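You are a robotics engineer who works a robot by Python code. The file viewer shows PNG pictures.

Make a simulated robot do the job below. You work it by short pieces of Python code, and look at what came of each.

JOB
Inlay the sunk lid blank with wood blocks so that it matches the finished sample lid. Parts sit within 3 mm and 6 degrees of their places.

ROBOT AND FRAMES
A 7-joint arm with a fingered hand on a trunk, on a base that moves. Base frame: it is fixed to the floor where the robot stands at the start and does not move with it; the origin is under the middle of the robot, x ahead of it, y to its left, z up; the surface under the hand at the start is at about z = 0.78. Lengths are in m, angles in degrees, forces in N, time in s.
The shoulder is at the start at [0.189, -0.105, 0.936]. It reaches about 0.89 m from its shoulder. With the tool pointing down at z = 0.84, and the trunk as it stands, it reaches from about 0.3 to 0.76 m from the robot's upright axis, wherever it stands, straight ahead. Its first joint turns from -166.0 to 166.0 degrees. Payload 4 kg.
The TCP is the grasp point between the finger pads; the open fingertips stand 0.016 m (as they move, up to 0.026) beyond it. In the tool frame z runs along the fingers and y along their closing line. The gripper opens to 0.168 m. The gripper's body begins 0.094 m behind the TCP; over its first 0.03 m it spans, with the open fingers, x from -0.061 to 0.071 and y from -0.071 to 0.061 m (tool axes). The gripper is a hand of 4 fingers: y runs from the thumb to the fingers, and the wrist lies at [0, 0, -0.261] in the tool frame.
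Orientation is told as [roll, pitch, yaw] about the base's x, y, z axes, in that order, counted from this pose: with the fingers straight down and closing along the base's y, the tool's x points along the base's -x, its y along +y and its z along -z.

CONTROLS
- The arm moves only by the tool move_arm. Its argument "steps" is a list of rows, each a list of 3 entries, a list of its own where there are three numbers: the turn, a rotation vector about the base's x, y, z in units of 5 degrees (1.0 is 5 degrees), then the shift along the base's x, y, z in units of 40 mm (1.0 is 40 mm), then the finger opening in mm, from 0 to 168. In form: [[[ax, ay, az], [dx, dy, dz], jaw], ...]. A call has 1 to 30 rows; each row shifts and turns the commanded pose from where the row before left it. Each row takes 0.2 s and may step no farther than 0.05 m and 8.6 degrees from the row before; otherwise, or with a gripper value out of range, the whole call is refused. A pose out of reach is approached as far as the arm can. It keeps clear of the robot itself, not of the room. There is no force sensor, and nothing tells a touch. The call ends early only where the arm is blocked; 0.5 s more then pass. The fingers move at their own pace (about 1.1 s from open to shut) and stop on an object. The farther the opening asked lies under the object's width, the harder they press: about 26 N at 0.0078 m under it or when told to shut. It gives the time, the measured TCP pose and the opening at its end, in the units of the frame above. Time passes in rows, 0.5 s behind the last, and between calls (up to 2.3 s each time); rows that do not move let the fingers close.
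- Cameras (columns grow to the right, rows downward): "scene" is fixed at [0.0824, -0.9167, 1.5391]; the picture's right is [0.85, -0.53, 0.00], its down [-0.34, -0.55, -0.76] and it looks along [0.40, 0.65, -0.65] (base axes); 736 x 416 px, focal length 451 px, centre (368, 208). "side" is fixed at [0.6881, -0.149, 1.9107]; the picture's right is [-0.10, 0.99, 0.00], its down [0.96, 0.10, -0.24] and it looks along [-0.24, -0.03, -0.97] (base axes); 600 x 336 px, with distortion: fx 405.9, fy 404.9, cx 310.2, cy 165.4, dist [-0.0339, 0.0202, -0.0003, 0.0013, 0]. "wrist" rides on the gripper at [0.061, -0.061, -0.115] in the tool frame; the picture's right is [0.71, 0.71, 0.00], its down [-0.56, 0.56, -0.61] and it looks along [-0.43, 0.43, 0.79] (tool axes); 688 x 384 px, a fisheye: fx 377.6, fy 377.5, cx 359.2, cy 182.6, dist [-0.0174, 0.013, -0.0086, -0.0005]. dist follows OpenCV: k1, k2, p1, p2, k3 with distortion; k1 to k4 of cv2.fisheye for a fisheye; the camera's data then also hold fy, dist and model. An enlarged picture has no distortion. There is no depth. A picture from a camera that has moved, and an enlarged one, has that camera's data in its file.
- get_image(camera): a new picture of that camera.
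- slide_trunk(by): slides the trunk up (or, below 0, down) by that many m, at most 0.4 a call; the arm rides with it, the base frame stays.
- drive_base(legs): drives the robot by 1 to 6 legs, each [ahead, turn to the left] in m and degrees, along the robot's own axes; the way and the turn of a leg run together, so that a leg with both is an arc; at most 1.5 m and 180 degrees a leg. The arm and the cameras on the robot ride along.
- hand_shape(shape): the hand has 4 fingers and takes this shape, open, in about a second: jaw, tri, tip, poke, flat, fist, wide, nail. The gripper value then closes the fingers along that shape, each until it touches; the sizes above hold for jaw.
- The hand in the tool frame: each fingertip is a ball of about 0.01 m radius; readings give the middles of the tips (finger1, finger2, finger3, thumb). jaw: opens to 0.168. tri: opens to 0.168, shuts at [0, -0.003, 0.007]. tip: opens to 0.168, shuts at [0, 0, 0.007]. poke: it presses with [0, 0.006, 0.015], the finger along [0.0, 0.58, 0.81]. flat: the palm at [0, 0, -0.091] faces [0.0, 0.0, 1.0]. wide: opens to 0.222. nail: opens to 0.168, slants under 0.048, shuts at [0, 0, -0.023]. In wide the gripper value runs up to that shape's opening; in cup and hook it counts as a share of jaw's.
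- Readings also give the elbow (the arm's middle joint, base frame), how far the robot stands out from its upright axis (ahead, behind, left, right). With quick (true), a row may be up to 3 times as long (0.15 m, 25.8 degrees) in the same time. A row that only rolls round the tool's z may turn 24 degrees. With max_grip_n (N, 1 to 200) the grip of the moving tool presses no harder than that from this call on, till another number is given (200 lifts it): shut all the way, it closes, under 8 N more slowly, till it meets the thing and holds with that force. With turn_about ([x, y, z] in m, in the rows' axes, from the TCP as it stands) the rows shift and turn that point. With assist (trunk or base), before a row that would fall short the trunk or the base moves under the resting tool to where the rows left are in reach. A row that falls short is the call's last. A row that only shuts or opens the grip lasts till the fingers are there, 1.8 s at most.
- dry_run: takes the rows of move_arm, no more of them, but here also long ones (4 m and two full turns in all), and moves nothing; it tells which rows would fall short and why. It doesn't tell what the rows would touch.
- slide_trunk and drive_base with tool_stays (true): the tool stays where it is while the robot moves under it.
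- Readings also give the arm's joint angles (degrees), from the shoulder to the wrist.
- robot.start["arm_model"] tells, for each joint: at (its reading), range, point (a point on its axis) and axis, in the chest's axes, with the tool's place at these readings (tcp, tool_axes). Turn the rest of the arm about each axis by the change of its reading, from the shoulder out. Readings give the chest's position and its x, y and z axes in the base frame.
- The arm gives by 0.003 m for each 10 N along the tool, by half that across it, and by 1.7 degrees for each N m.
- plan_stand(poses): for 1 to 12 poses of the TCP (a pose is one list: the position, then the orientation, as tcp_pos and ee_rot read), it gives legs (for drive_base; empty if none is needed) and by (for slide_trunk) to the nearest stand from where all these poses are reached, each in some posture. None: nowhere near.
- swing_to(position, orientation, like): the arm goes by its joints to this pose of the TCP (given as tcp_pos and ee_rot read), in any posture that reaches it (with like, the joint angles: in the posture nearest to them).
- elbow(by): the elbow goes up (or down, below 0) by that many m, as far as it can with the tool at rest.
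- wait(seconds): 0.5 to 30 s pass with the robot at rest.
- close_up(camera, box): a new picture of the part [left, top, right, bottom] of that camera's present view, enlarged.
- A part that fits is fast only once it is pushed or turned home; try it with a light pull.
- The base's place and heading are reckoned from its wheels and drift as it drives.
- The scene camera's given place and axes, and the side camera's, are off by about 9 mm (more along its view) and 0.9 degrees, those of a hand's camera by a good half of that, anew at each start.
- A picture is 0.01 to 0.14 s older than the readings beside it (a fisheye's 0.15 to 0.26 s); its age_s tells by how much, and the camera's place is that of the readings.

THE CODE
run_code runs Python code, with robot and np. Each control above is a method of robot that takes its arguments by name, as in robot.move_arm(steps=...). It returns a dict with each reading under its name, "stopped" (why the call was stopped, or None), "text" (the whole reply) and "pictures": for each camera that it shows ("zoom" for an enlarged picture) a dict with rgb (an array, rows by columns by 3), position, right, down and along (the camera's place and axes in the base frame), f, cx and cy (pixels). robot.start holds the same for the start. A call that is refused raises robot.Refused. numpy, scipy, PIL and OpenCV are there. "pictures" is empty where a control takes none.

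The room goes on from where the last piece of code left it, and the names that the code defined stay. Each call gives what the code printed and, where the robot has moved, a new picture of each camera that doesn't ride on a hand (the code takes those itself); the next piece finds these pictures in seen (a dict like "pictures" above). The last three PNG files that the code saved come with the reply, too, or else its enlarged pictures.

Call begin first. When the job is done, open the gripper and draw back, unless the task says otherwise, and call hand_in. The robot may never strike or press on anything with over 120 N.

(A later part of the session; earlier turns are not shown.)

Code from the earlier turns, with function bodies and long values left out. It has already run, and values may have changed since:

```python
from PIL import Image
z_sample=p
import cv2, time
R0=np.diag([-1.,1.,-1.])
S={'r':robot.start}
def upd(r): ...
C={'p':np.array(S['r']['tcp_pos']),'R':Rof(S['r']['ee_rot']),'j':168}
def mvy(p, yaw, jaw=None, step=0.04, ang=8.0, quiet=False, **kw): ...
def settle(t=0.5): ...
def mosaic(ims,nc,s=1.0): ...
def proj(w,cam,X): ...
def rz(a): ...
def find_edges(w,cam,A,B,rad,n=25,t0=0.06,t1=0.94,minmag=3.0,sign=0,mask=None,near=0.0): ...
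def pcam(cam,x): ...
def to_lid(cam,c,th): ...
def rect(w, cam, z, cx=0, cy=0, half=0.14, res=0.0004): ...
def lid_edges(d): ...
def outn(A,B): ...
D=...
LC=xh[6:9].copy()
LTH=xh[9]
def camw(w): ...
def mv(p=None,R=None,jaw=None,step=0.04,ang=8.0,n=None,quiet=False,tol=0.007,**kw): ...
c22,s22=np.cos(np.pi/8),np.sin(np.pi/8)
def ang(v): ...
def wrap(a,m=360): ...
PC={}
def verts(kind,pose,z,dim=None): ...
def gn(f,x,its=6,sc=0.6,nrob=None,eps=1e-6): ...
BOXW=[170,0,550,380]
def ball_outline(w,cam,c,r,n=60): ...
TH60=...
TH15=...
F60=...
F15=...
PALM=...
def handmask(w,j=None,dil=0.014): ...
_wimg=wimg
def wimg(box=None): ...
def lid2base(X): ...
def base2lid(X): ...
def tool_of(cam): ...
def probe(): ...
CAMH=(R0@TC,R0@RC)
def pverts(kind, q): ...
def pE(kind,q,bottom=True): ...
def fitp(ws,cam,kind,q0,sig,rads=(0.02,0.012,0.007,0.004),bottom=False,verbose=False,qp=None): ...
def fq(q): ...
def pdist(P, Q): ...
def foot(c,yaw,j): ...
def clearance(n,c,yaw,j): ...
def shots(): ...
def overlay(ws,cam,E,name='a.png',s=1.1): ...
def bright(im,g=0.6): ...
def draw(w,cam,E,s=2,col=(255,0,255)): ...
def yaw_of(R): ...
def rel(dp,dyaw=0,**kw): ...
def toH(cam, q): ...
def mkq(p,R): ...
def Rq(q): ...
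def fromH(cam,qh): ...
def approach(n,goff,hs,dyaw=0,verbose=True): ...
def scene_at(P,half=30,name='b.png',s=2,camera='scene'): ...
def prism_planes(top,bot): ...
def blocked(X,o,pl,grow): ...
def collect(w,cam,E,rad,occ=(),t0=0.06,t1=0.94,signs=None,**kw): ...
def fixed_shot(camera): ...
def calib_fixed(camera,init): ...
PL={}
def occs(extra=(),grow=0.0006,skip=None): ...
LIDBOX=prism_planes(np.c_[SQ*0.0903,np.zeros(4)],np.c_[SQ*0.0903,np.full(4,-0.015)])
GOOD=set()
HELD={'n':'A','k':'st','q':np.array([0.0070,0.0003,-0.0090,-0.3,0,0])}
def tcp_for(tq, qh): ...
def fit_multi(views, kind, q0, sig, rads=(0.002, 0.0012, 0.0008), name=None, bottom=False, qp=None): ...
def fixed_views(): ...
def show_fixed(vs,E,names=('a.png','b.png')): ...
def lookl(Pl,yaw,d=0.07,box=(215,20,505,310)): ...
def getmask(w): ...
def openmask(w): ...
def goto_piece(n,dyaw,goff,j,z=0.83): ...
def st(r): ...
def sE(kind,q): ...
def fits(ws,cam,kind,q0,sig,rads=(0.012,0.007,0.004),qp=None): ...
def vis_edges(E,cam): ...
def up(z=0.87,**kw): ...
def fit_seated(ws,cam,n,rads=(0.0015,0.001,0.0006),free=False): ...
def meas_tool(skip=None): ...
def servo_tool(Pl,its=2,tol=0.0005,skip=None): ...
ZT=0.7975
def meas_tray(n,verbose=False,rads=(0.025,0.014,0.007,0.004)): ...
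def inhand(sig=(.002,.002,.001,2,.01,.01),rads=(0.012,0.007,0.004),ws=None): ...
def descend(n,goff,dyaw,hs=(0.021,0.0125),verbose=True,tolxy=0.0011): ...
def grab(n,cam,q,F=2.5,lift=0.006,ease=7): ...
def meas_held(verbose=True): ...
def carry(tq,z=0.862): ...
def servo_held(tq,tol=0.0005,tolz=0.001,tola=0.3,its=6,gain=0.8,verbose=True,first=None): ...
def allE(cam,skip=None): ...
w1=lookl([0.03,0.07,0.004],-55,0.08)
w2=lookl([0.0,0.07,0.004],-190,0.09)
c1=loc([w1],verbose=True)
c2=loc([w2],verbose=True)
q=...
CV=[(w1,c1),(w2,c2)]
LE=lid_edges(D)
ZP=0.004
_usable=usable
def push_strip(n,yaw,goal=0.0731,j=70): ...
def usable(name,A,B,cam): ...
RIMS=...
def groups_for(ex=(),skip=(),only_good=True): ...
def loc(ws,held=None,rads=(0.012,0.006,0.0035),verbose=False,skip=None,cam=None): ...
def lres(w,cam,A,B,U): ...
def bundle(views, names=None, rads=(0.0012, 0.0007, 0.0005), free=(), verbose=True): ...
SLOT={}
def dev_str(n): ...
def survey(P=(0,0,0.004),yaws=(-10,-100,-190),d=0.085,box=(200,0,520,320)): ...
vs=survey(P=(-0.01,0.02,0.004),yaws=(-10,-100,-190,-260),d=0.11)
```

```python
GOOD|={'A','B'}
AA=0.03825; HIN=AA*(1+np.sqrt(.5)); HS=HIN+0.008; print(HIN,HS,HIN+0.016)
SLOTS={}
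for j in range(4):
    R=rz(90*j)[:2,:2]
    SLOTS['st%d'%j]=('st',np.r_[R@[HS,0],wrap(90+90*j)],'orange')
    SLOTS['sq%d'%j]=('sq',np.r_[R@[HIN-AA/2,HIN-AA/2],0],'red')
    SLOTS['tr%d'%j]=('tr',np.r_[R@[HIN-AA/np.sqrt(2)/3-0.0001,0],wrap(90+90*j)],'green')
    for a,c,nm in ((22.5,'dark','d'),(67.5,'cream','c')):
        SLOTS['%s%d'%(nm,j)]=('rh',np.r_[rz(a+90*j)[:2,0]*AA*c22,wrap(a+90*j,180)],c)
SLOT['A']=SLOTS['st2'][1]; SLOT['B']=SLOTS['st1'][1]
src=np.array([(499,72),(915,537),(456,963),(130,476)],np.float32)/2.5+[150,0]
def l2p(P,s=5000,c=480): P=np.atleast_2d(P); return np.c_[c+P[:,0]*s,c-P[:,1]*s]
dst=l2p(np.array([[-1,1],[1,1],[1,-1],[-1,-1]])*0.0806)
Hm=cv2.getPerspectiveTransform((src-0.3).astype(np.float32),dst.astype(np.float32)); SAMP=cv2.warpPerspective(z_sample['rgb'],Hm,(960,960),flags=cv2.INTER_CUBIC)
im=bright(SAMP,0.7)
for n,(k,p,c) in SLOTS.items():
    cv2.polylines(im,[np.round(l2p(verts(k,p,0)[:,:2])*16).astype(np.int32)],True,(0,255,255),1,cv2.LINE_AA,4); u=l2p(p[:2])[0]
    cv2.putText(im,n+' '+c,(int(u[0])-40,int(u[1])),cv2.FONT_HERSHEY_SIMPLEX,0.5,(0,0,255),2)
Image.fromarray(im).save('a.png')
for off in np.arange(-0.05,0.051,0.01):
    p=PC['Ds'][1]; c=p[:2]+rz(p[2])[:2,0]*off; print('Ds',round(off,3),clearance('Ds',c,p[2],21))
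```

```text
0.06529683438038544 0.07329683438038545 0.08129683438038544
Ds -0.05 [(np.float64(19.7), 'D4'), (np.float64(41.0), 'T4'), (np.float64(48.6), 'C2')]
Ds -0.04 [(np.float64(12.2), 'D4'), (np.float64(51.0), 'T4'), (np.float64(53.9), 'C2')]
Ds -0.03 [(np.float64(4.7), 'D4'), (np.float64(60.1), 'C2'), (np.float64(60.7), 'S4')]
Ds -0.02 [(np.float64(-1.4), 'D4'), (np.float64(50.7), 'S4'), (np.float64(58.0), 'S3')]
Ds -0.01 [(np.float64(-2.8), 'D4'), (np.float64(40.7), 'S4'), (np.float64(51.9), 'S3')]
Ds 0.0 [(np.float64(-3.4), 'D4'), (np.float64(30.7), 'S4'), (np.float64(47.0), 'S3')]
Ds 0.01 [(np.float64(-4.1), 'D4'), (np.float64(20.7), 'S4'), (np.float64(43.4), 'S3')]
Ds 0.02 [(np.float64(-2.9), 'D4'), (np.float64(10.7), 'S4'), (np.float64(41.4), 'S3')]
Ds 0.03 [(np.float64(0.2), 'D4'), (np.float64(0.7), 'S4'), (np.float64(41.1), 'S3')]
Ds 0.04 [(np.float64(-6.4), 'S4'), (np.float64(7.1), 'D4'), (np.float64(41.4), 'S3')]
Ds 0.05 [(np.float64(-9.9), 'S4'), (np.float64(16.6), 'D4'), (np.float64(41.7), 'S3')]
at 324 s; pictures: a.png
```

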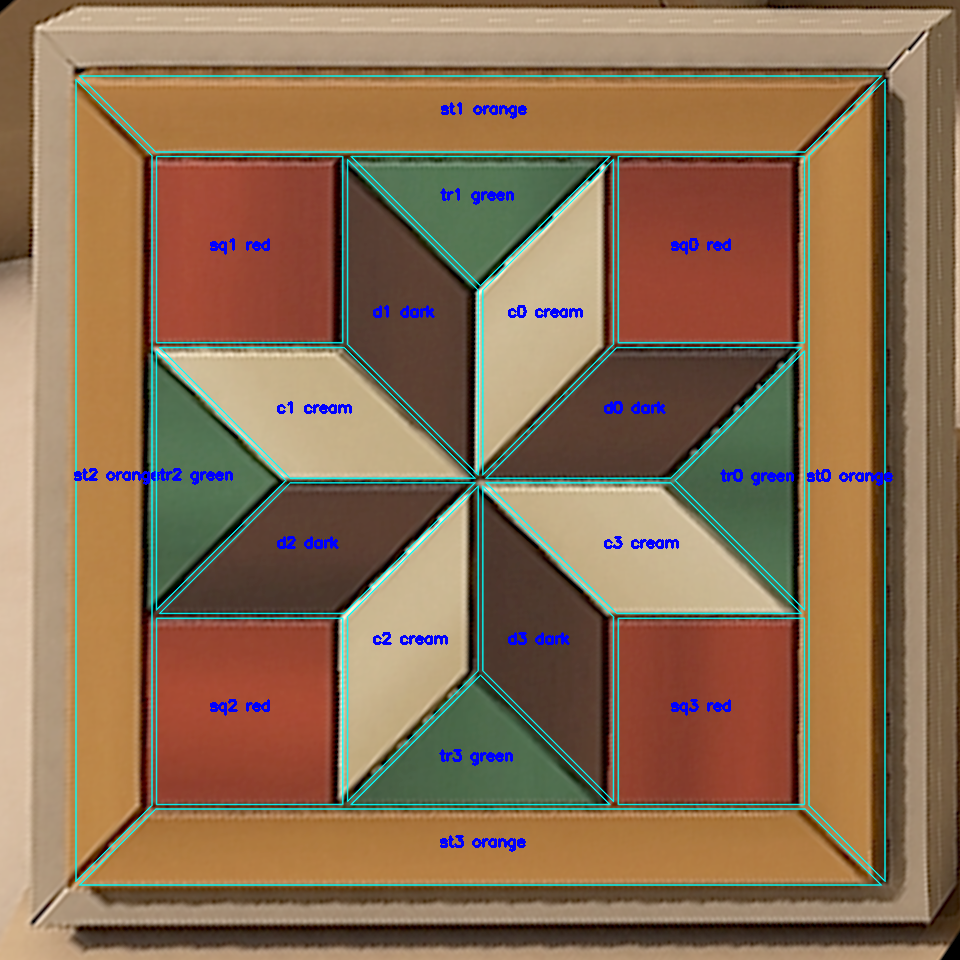

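```python
def tiny(): Image.fromarray(np.zeros((8,8,3),np.uint8)).save('a.png')
def pick(n,dyaw,goff=(0,0,0),j=None,verbose=True):
    j=j or {'sq':45,'rh':34,'st':22}[PC[n][0]]
    goto_piece(n,dyaw,goff,j); ws,cam,q=descend(n,goff,dyaw,verbose=verbose); qh,info=grab(n,cam,q)
    if info['inl']<0.6 or qh[2]<-0.0102: raise RuntimeError('grip doubtful')
    return qh
qh=pick('S1',-90)
```

```text
clear [(np.float64(42.5), 'D3'), (np.float64(59.2), 'C2'), (np.float64(70.1), 'T1')] yaw -104.7
 tool in piece [ 0.46  1.55 31.13] 0.22 z 0.8294 cmderr [ 1.1  1.5 -0.6] 78 1.0
 tool in piece [ 0.87 -0.22 22.75] 0.3 z 0.8190 cmderr [ 0.9  0.4 -0.9] 82 0.98
 tool in piece [ 0.06  0.26 12.98] -0.23 z 0.8089 cmderr [ 0.7  0.2 -0.7] 82 0.99
 tool in piece [-0.87 -0.22  8.46] -0.22 z 0.8063 cmderr [0.4 0.8 1.8] 89 0.97
 shut t 333.7 w 35.3 f2 30.6 7.3 th -24.7 6.2 side 124 -12 z 0.8065
 ease t 335.2 w 34.6 f2 28.9 6.9 th -24.2 5.4 side 115 -5 z 0.8063
 ease t 336.1 w 34.5 f2 28.9 6.9 th -24.2 5.4 side 115 -5 z 0.8080
 lift t 336.9 w 34.5 f2 28.9 6.9 th -24.2 5.4 side 115 -5 z 0.8147
 in hand 0.10 2.17 -8.89 th 91.03 tilt 0.49 0.34 {'n': 62, 'med': 0.15, 'inl': 0.94}
at 337 s; pictures: scene, side, a.png
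```

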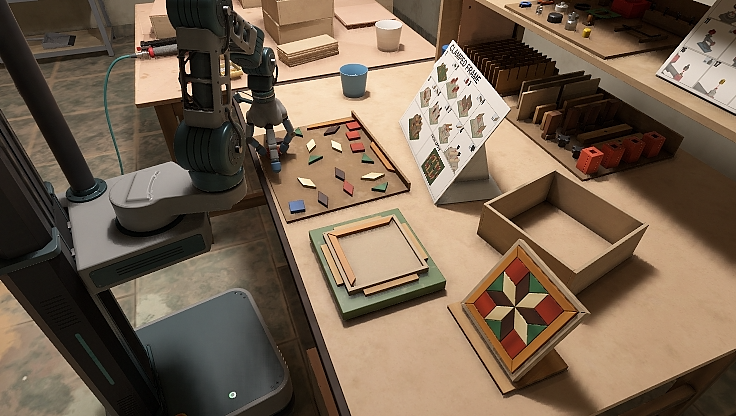

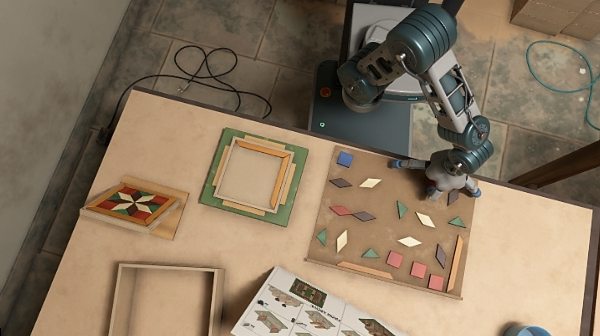

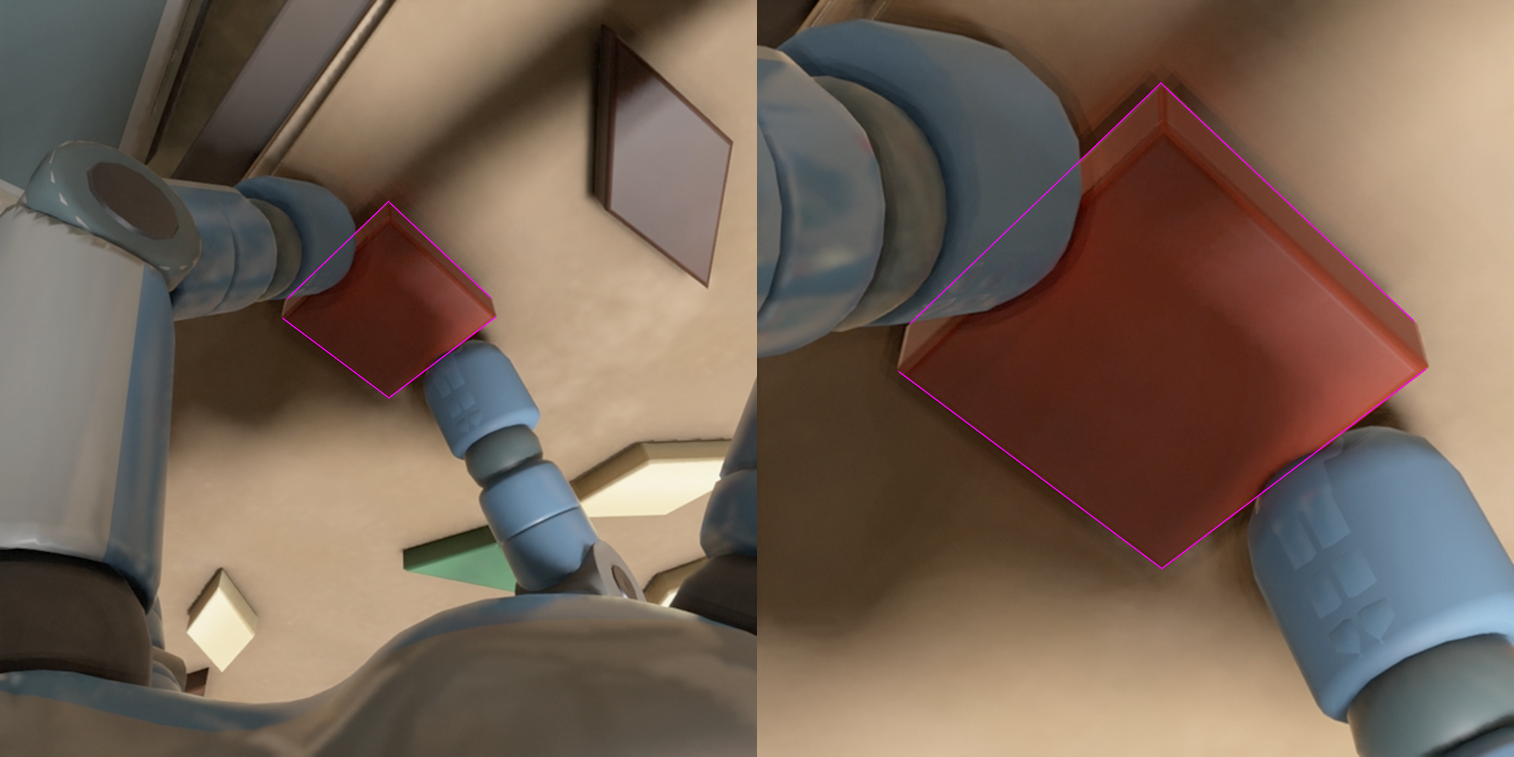

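```python
REL=[]
def release(m,j=None,slot=None):
    ws,cam,q=m; n,k=HELD['n'],HELD['k']; qh=HELD['q'].copy(); j=j or {'sq':56,'rh':46,'st':34,'tr':46}[k]
    mv(jaw=j,n=1,quiet=True); settle(); ws2=shots()
    q0=q.copy(); q0[2]=ZP; q0[4:]=0; PL[n]=[k,q0]; PC.pop(n,None); GOOD.discard(n)
    if slot: SLOT[n]=SLOTS[slot][1]
    cam2=loc(ws2,skip=n,cam=cam,rads=(0.006,0.0035)); dc=(tool_of(cam2)[0]-tool_of(cam)[0])*1000
    vs=[[w,cam2,True] for w in ws2]; bundle(vs,[n],rads=(0.002,0.0012,0.0007,0.0005))
    d=PL[n][1]-q; Rh=tool_of(cam)[1]@R0; dh=Rh.T@d[:3]*1000
    print(' release shift in hand axes %.2f %.2f, %.2f deg; fall %.1f; cam moved'%(dh[0],dh[1],d[3],-dh[2]),dc.round(2)); REL.append((n,k,qh,dh,d[3]))
    overlay(ws2,cam2,pE(k,PL[n][1],False),'b.png'); HELD.clear()
    return ws2,cam2
def zrel(): return 0.004+0.0212+HELD['q'][2]
def near_th(th,k,yaw):
    per={'sq':90,'rh':180}.get(k,360); cur=yaw-LTH+HELD['q'][3]
    return cur+wrap(th-cur,per)
def place_align(slot,yaw,bias=(0,0,0),z=None,tol=0.00035,its=10):
    k=HELD['k']; s=SLOTS[slot][1]; th=near_th(s[2]+bias[2],k,yaw); z=z or zrel(); xy=s[:2]+np.array(bias[:2])/1000
    carry([xy[0],xy[1],z+0.007,th])
    m,ok=servo_held([xy[0],xy[1],z+0.003,th],tol=0.0012,tolz=0.0015,tola=0.6,its=2)
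    m,ok=servo_held([xy[0],xy[1],z,th],tol=tol,tolz=0.0009,tola=0.15 if k=='st' else 0.4,its=its,first=m,gain=0.7); print('aligned',ok,loc.info)
    ws,cam,q=m; overlay(ws,cam,vis_edges([e for g in groups_for() for e in g[1]],cam)+vis_edges(sE(k,q),cam))
    return m,ok
m,ok=place_align('sq1',-100)
if ok: ws2,cam2=release(m,slot='sq1')
```

```text
yaw -100.8 t 342.5 w 34.5 f2 28.9 6.9 th -24.2 5.4 side 119 -8 z 0.8627 [69.7, -46.3, 8.3, 119.4, -0.4, 52.4, -12.2]
 lid -44.84 45.84 24.01 th -0.09 tilt 0.34 -0.43 | hand 0.04 2.46 -9.06 91.0 62 0.94
 lid -47.19 46.20 19.47 th 0.14 tilt 0.58 -0.84 | hand 0.01 2.20 -8.88 91.3 62 0.94
 lid -46.33 47.39 18.35 th 0.16 tilt 0.56 -0.67 | hand 0.02 2.32 -8.93 91.2 62 0.97
 lid -46.44 45.86 16.46 th 0.31 tilt 0.83 -0.88 | hand 0.02 2.17 -8.83 91.4 62 0.95
aligned True {'n': 195, 'med': 0.28, 'inl': 0.9, 'dx': array([ 0.36,  0.02, -2.73, -0.13, -1.07, -1.59])}
S1 -46.09 44.94 4.00 th -0.48 tilt 0.00 0.00 n 68 med 0.20 inl 0.99 | off 0.08 -1.23 (1.23) -0.48 deg
 release shift in hand axes 0.93 0.39, -0.79 deg; fall 12.5; cam moved [ 0.31 -1.16 -1.58]
at 347 s; pictures: scene, side, a.png, b.png
```

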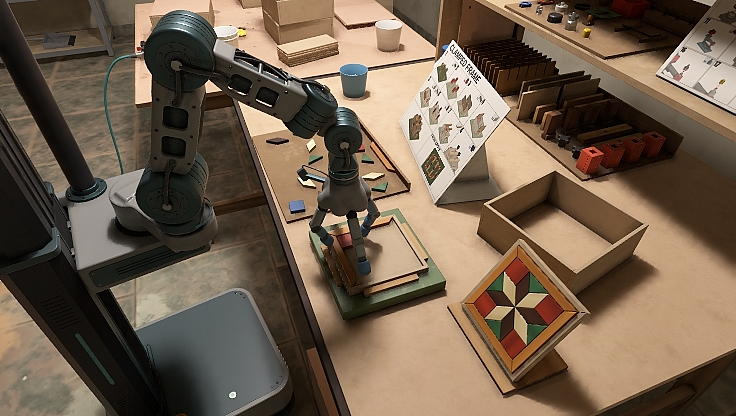

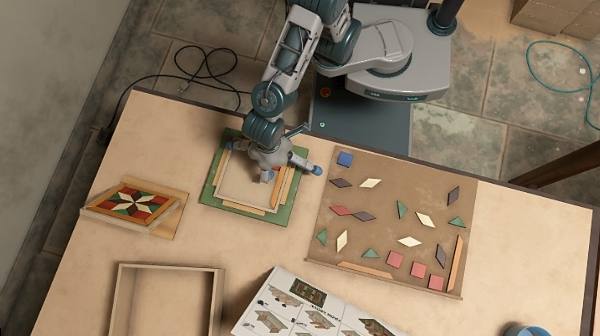

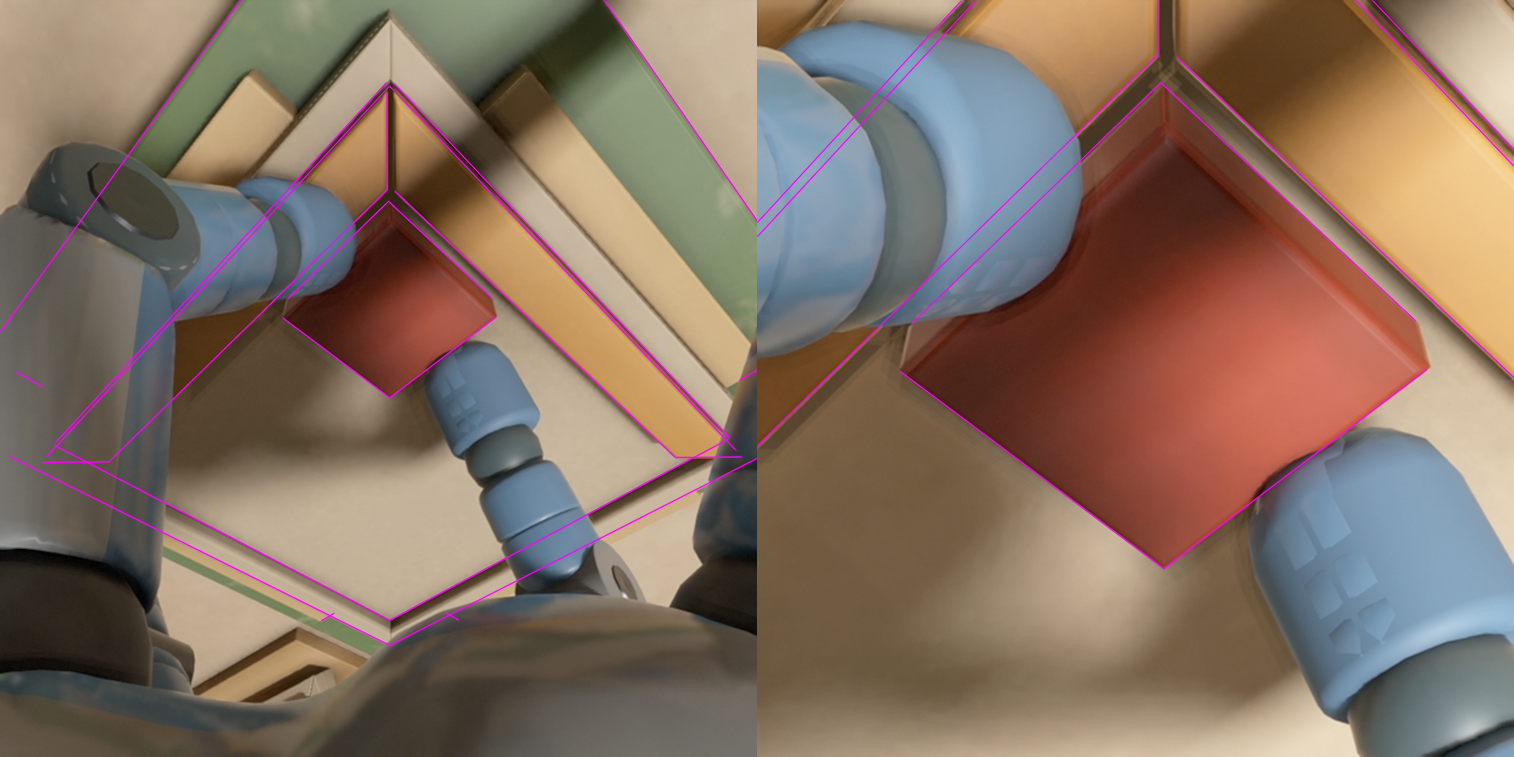

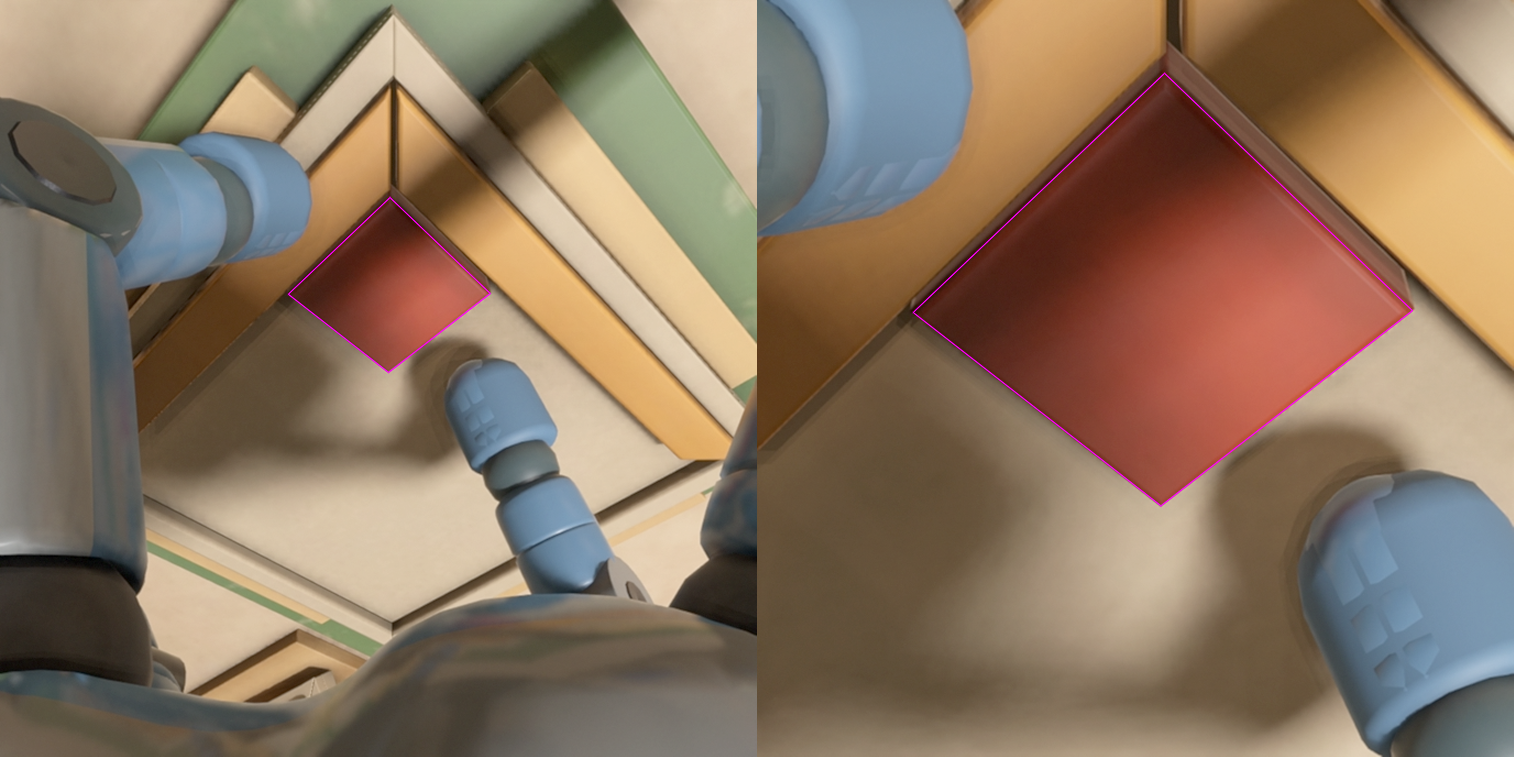

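```python
GOOD.add('S1')
def rel(dp,dyaw=0,wait=0.5,**kw):
    kw.setdefault('quiet',True); kw.setdefault('step',0.01)
    r=mvy(C['p']+np.array(dp),C['yaw']+dyaw,**kw)
    return settle(wait) if wait else r
def carry(tq,z=0.862):
    p,yaw=tcp_for(tq,HELD['q']); yaw=min([yaw+360*i for i in (-2,-1,0,1,2)],key=lambda y:abs(y+110))
    up(z); mvy([p[0],p[1],z],yaw,step=0.025,ang=7,quiet=True,tol=0.01); print('yaw',round(yaw,1),st(S['r']),S['r']['joint angles']); mvy(p,yaw,step=0.005,quiet=True); settle()
def grab(n,cam,q,F=2.5,lift=0.006,ease=7,goff=(0,0,0)):
    qh=toH(cam,q); HELD.clear(); HELD.update(n=n,k=PC[n][0],q=qh)
    r=mv(jaw=0,n=1,quiet=True,max_grip_n=F); print(' shut',st(r))
    r=mv(C['p']+[0,0,0.0002*ease],n=ease,quiet=True)
    r=mv(C['p']+[0,0,0.0012],n=4,quiet=True); print(' ease',st(r))
    r=rel([0,0,lift],step=0.003,max_grip_n=2); print(' lift',st(r))
    f=np.array(r['fingertips']); HELD['q'][1]=(f[1,1]+f[3,1])/2-(rz(qh[3])@np.array(goff))[1]; HELD['q'][2]=-0.0090
    ws=shots(); best=None
    for da in (0,-3,3):
        q0=HELD['q'].copy(); q0[3]+=da; qh,info=fits(ws,CAMH,HELD['k'],q0,(.002,.002,.001,3,.015,.015),rads=(0.016,0.01,0.006,0.004))
        if best is None or info['n']*info['inl']>best[1]['n']*best[1]['inl']: best=(qh,info)
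    qh,info=best; print(' in hand',fq(qh),info); HELD['q']=qh
    overlay(ws,CAMH,vis_edges(sE(HELD['k'],qh),CAMH))
    return qh,info
def pick(n,dyaw,goff=(0,0,0),j=None,verbose=True,tolxy=0.0011):
    j=j or {'sq':45,'rh':34,'st':22,'tr':33}[PC[n][0]]
    goto_piece(n,dyaw,goff,j); ws,cam,q=descend(n,goff,dyaw,verbose=verbose,tolxy=tolxy); qh,info=grab(n,cam,q,goff=goff)
    if info['inl']<0.6 or qh[2]<-0.0102: raise RuntimeError('grip doubtful')
    return qh
GT=(0,0.0040,0)
qh=pick('T1',0,GT,tolxy=0.0006)
def wiggle(k=1):
    for i in range(k):
        rows=([[[0,0,0],[0.1,0,0.02],0]]*3+[[[0,0,0],[-0.1,0,-0.02],0]]*3)*3
        r=upd(robot.move_arm(steps=rows)); ws,qh,info=inhand(); HELD['q']=qh; print(st(r),fq(qh),info)
    return ws
ws=wiggle(2); overlay(ws,CAMH,vis_edges(sE('tr',HELD['q']),CAMH),'b.png')
```

```text
clear [(np.float64(1.8), 'C2'), (np.float64(43.6), 'D2'), (np.float64(67.4), 'C3')] yaw 11.9
 tool in piece [ 2.74 -0.8  33.58] -0.39 z 0.8320 cmderr [ 1.9 -1.   2. ] 55 0.98
 tool in piece [ 0.57  1.23 19.76] 0.43 z 0.8188 cmderr [1.  1.3 1.4] 60 0.93
 tool in piece [-0.04  0.5  20.73] -0.05 z 0.8183 cmderr [ 0.6 -0.  -0.3] 62 0.9
 tool in piece [ 1.37 -0.32 12.06] -0.03 z 0.8109 cmderr [1.9 0.3 0.5] 67 0.93
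 tool in piece [-0.87  0.32 13.04] -0.04 z 0.8120 cmderr [ 0.6 -0.4  1.2] 63 0.94
 tool in piece [-0.1  -0.38 12.99] -0.06 z 0.8120 cmderr [1.2 0.3 1.6] 65 0.97
 tool in piece [-0.54  0.59  8.3 ] 0.48 z 0.8071 cmderr [0.4 1.  2. ] 67 0.99
 shut t 360.5 w 17.7 f2 21.0 8.2 th -20.8 6.5 side 125 -12 z 0.8082
 ease t 363.6 w 14.2 f2 14.5 4.5 th -14.4 6.1 side 123 -12 z 0.8068
 lift t 365.1 w 0.2 f2 9.4 7.4 th -8.8 7.5 side 123 -12 z 0.8140
 in hand 1.74 -5.54 -9.11 th -11.04 tilt -0.07 0.14 {'n': 8, 'med': 0.65, 'inl': 0.62}
t 369.0 w 0.2 f2 8.2 6.8 th -6.8 6.8 side 116 -5 z 0.8146 1.74 -5.54 -9.11 th -11.04 tilt -0.07 0.14 {'n': 0, 'med': 9, 'inl': 0}
t 372.9 w 0.2 f2 8.2 6.8 th -6.8 6.8 side 116 -5 z 0.8148 1.74 -5.54 -9.11 th -11.04 tilt -0.07 0.14 {'n': 0, 'med': 9, 'inl': 0}
at 373 s; pictures: scene, side, a.png, b.png
```

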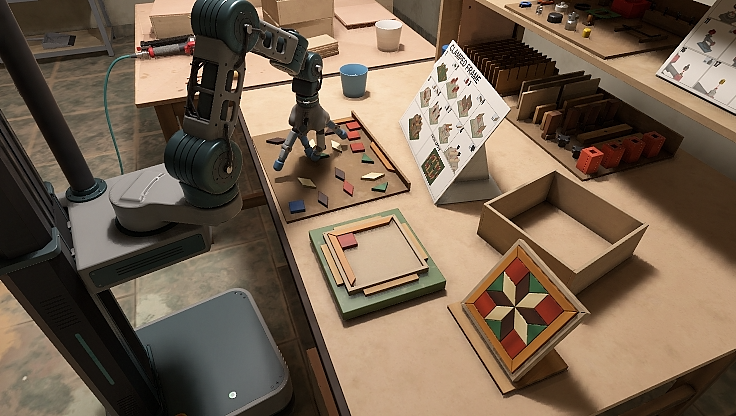

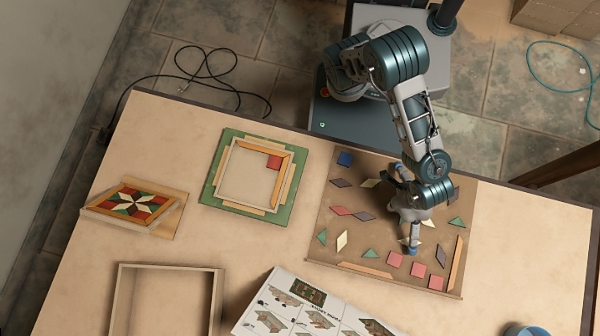

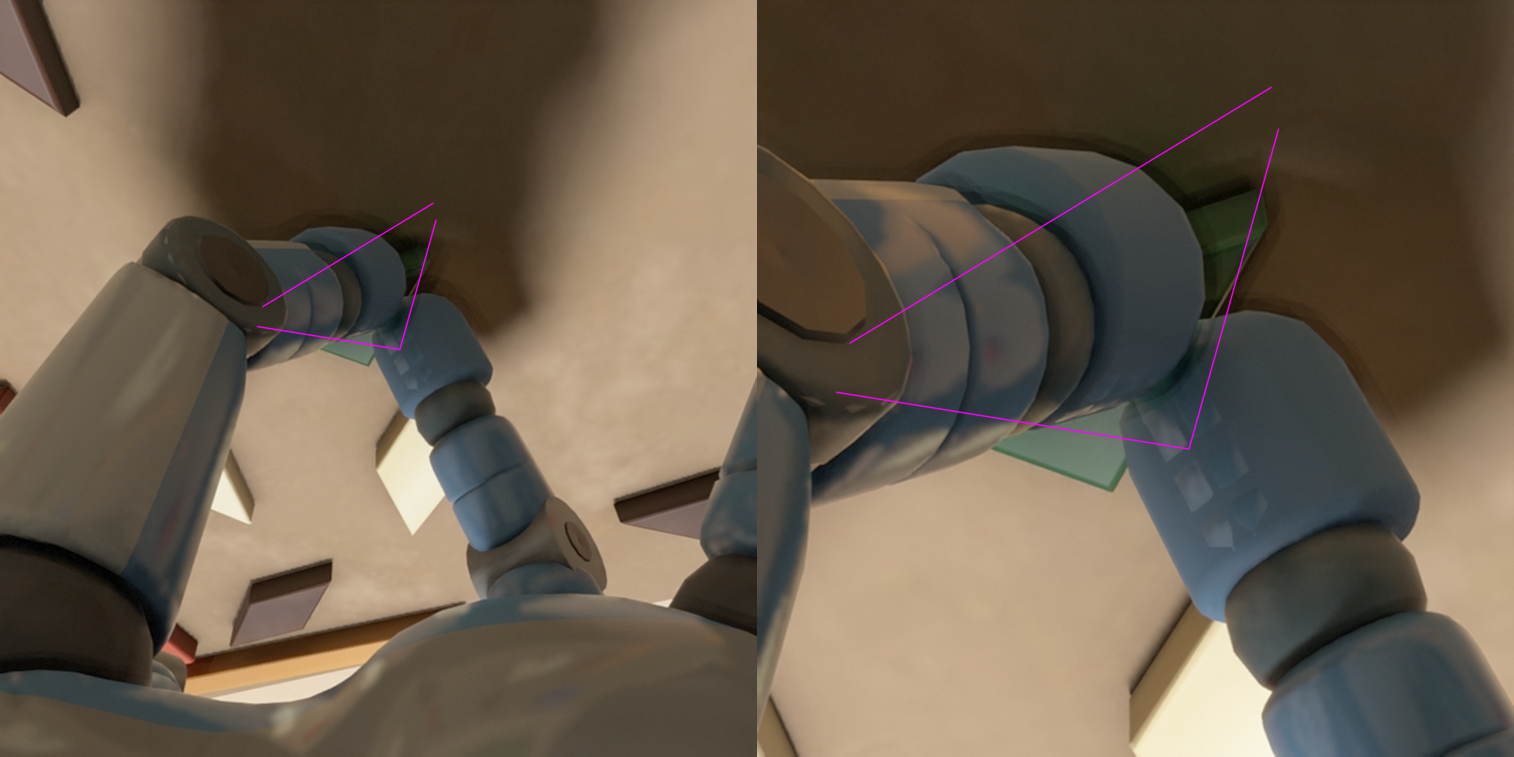

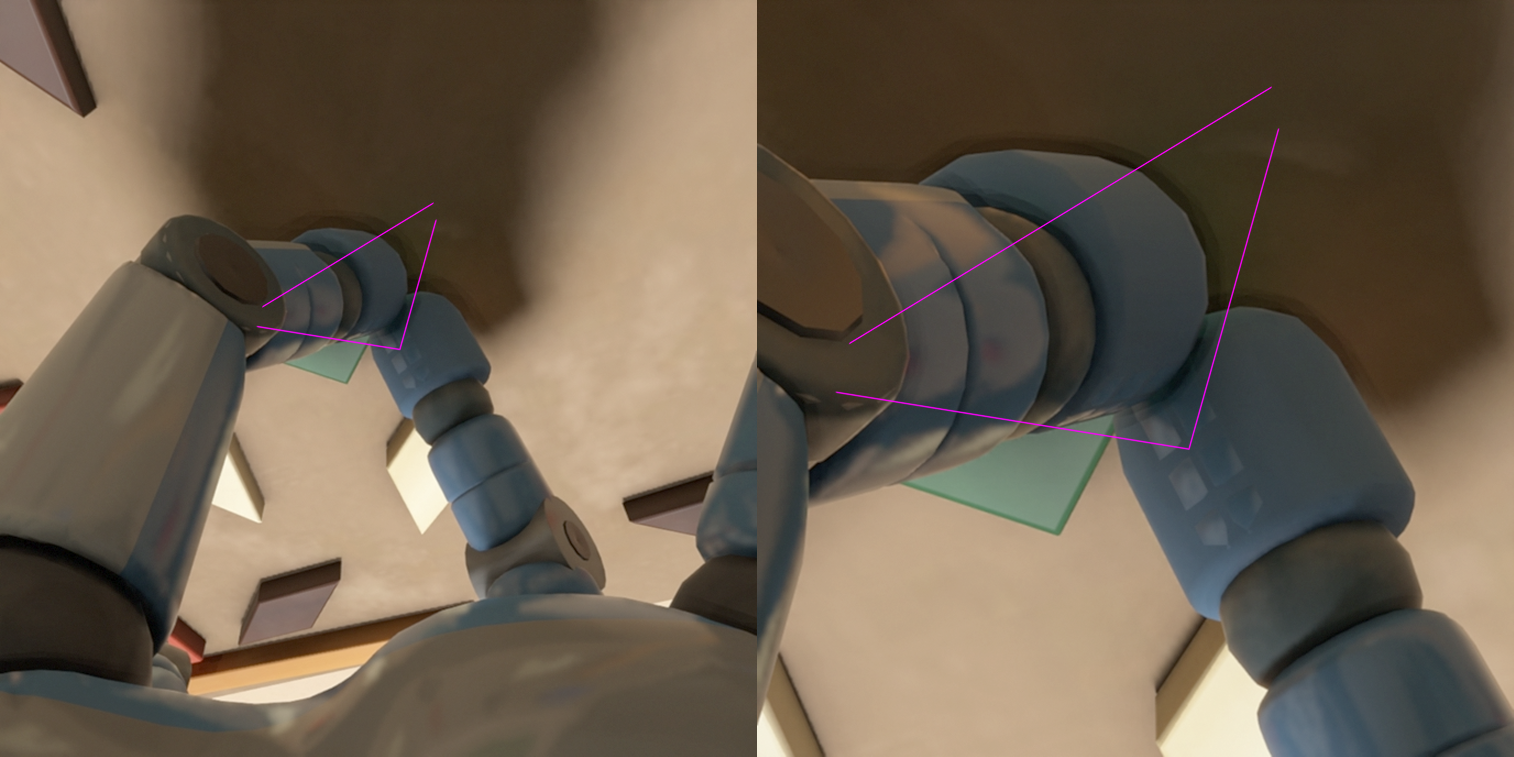

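```python
HELD.clear()
mv(jaw=20,n=1,quiet=True); up(0.87); mv(jaw=60,n=1,quiet=True); settle()
w=wimg([250,20,470,240]); cam=camw(w); im=rect(w,cam,ZT,0.505,0.085,0.06,0.0002); Image.fromarray(bright(im)).save('a.png')
ims=[]
for shp in ('tri','jaw'):
    r=upd(robot.hand_shape(shape=shp)); C['j']=168
    for j in (50,25):
        mv(jaw=j,n=2,quiet=True); r=settle(); print(shp,j,r['gripper_width'],r['fingertips']); ims.append(bright(wimg(BOXW)['rgb']))
Image.fromarray(mosaic(ims,2)).save('b.png')
```

```text
tri 50 0.0497 [[0.0336, 0.0006, 0.006], [-0.0002, 0.0342, 0.0058], [-0.0345, 0.0008, 0.0074], [-0.0004, -0.0337, 0.0065]]
tri 25 0.0249 [[0.022, 0.0, 0.007], [0.0, 0.0222, 0.0056], [-0.0223, -0.0001, 0.0073], [0.0009, -0.0213, 0.0063]]
jaw 50 0.0487 [[0.0355, -0.0003, 0.007], [0.0003, 0.0343, 0.0071], [-0.0336, -0.0005, 0.0072], [0.0, -0.0338, 0.007]]
jaw 25 0.0243 [[0.0221, -0.0002, 0.0071], [0.0001, 0.0223, 0.0072], [-0.0223, 0.0002, 0.0066], [-0.0009, -0.0216, 0.0071]]
at 390 s; pictures: scene, side, a.png, b.png
```

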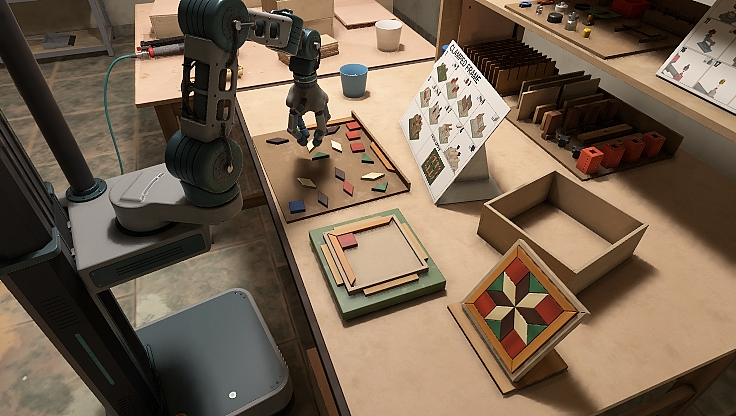

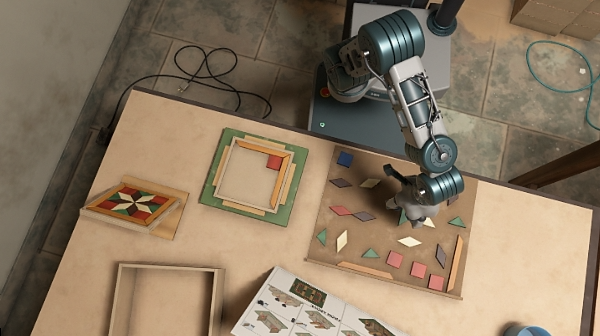

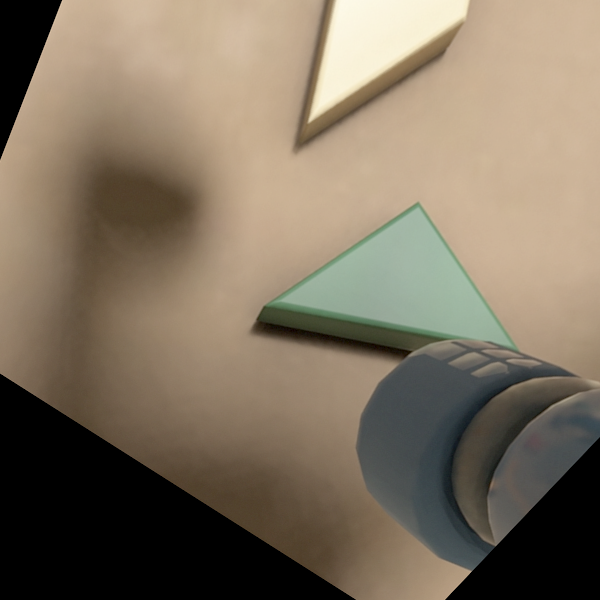

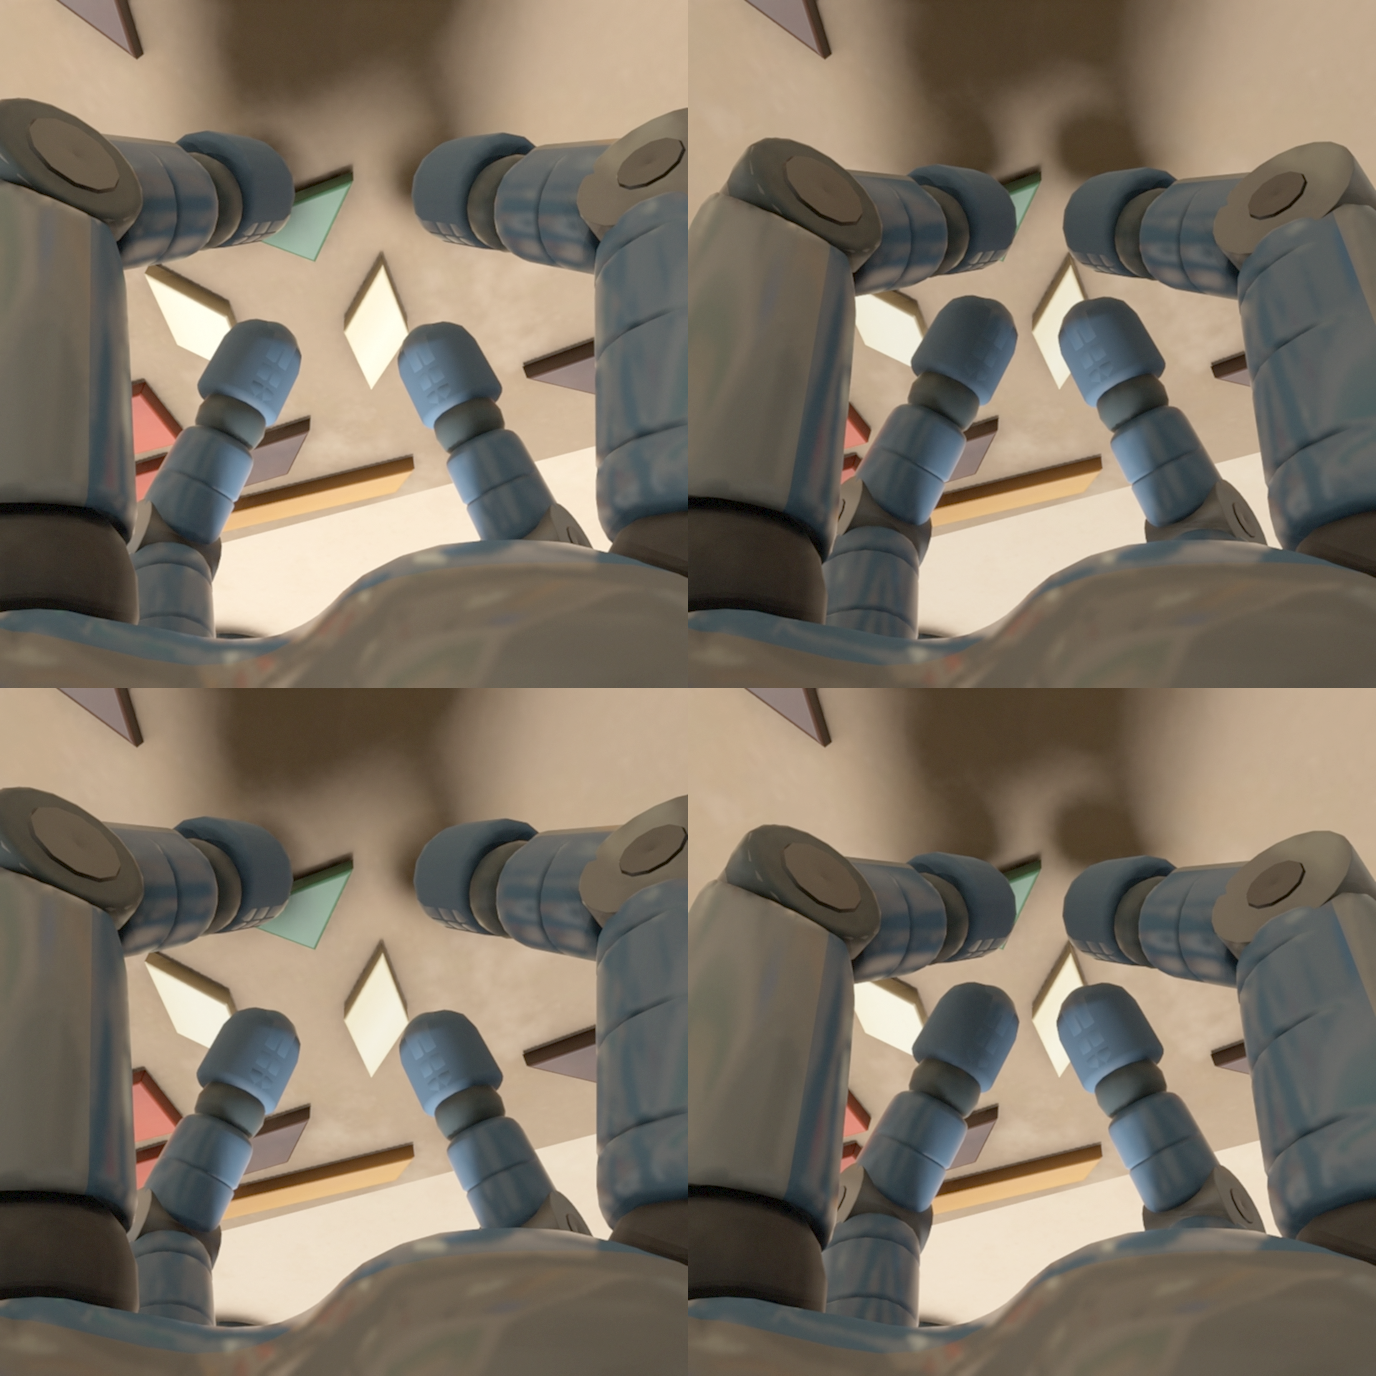

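```python
PC['T1'][1]=np.array([0.525,0.0878,-9.7])
def handmask(w,j=None,dil=0.012):
    j=w.get('jaw',37) if j is None else j
    a=(j-15)/45; m=np.zeros(w['rgb'].shape[:2],np.uint8); Ps=[TH15+(TH60-TH15)*a,F15+(F60-F15)*a]
    if w.get('shape')=='jaw': Ps+=[P*[-1,1]+[2*350.5*0.75,2] for P in Ps]
    for P in Ps+[PALM]:
        Q=(P/0.75-[342.1,327.4])/553.6*w['f']+[w['cx'],w['cy']]
        cv2.fillPoly(m,[np.round(Q).astype(np.int32)],1)
    k=int(dil*w['f']); m=cv2.dilate(m,cv2.getStructuringElement(cv2.MORPH_ELLIPSE,(2*k+1,2*k+1)))
    return m==0
def wimg(box=None):
    p=_wimg(box); f=np.array(S['r']['fingertips']); p['tips']=f; p['shape']=S['r']['shape']
    p['jaw']=(f[1,1]-f[3,1])*1000-18.6; return p
_foot=foot
def foot(c,yaw,j):
    return _foot(c,yaw,j) if S['r']['shape']=='tip' else np.r_[_foot(c,yaw,j),_foot(c,yaw+90,j)]
def st(r): 
    f=np.array(r['fingertips'])*1000; return 't %.1f w %.1f f2 %.1f %.1f th %.1f %.1f f1 %.1f %.1f f3 %.1f %.1f z %.4f'%(r['time_s'],r['gripper_width']*1000,f[1,1],f[1,2],f[3,1],f[3,2],f[0,0],f[0,2],f[2,0],f[2,2],r['tcp_pos'][2])
def collect(w,cam,E,rad,occ=(),t0=0.06,t1=0.94,signs=None,**kw):
    out=[]
    for i,(name,A,B) in enumerate(E):
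        if not usable(name,A,B,cam): continue
        if min((A-cam[0])@cam[1][:,2],(B-cam[0])@cam[1][:,2])<0.02: continue
        L=np.linalg.norm(B-A); n=5 if name=='cend' else int(np.clip(L/(0.0015 if L<0.06 else 0.003),6,45))
        r=min(rad,max(2.5,0.0045*w['f']*0.15/np.linalg.norm((A+B)/2-cam[0]))) if name in('in','floor') else rad
        e=find_edges(w,cam,A,B,r,n=n,near=1.0,t0=t0,t1=t1,sign=0 if signs is None else signs[i],**kw)
        if e is None: continue
        X=A+(B-A)*e[0][:,None]; ok=np.ones(len(X),bool)
        for pl,grow in occ:
            if ok.any(): ok&=~blocked(X,cam[0],pl,grow)
        if ok.sum()>=2: out.append((i,e[0][ok],e[1][ok],e[2],e[3][ok]))
    return out
GT=(0,-0.0016,0)
goto_piece('T1',45,GT,36)
ws,cam,q,pt,Rt,info=meas_tray('T1'); print(fq(q),info)
ims=[]
for w in ws:
    im=draw(w,cam,vis_edges(sE('tr',q),cam),1); cs,_=cv2.findContours((~getmask(w)).astype(np.uint8),cv2.RETR_LIST,cv2.CHAIN_APPROX_NONE); cv2.drawContours(im,cs,-1,(255,255,0),1); ims.append(im)
Image.fromarray(mosaic(ims,2)).save('a.png')
```

```text
clear [(np.float64(0.7), 'C2'), (np.float64(18.1), 'C3'), (np.float64(39.5), 'D2')] yaw 35.3
525.82 86.81 797.72 th -10.96 tilt -0.00 0.00 {'n': 78, 'med': 0.08, 'inl': 0.94}
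at 392 s; pictures: scene, side, a.png
```

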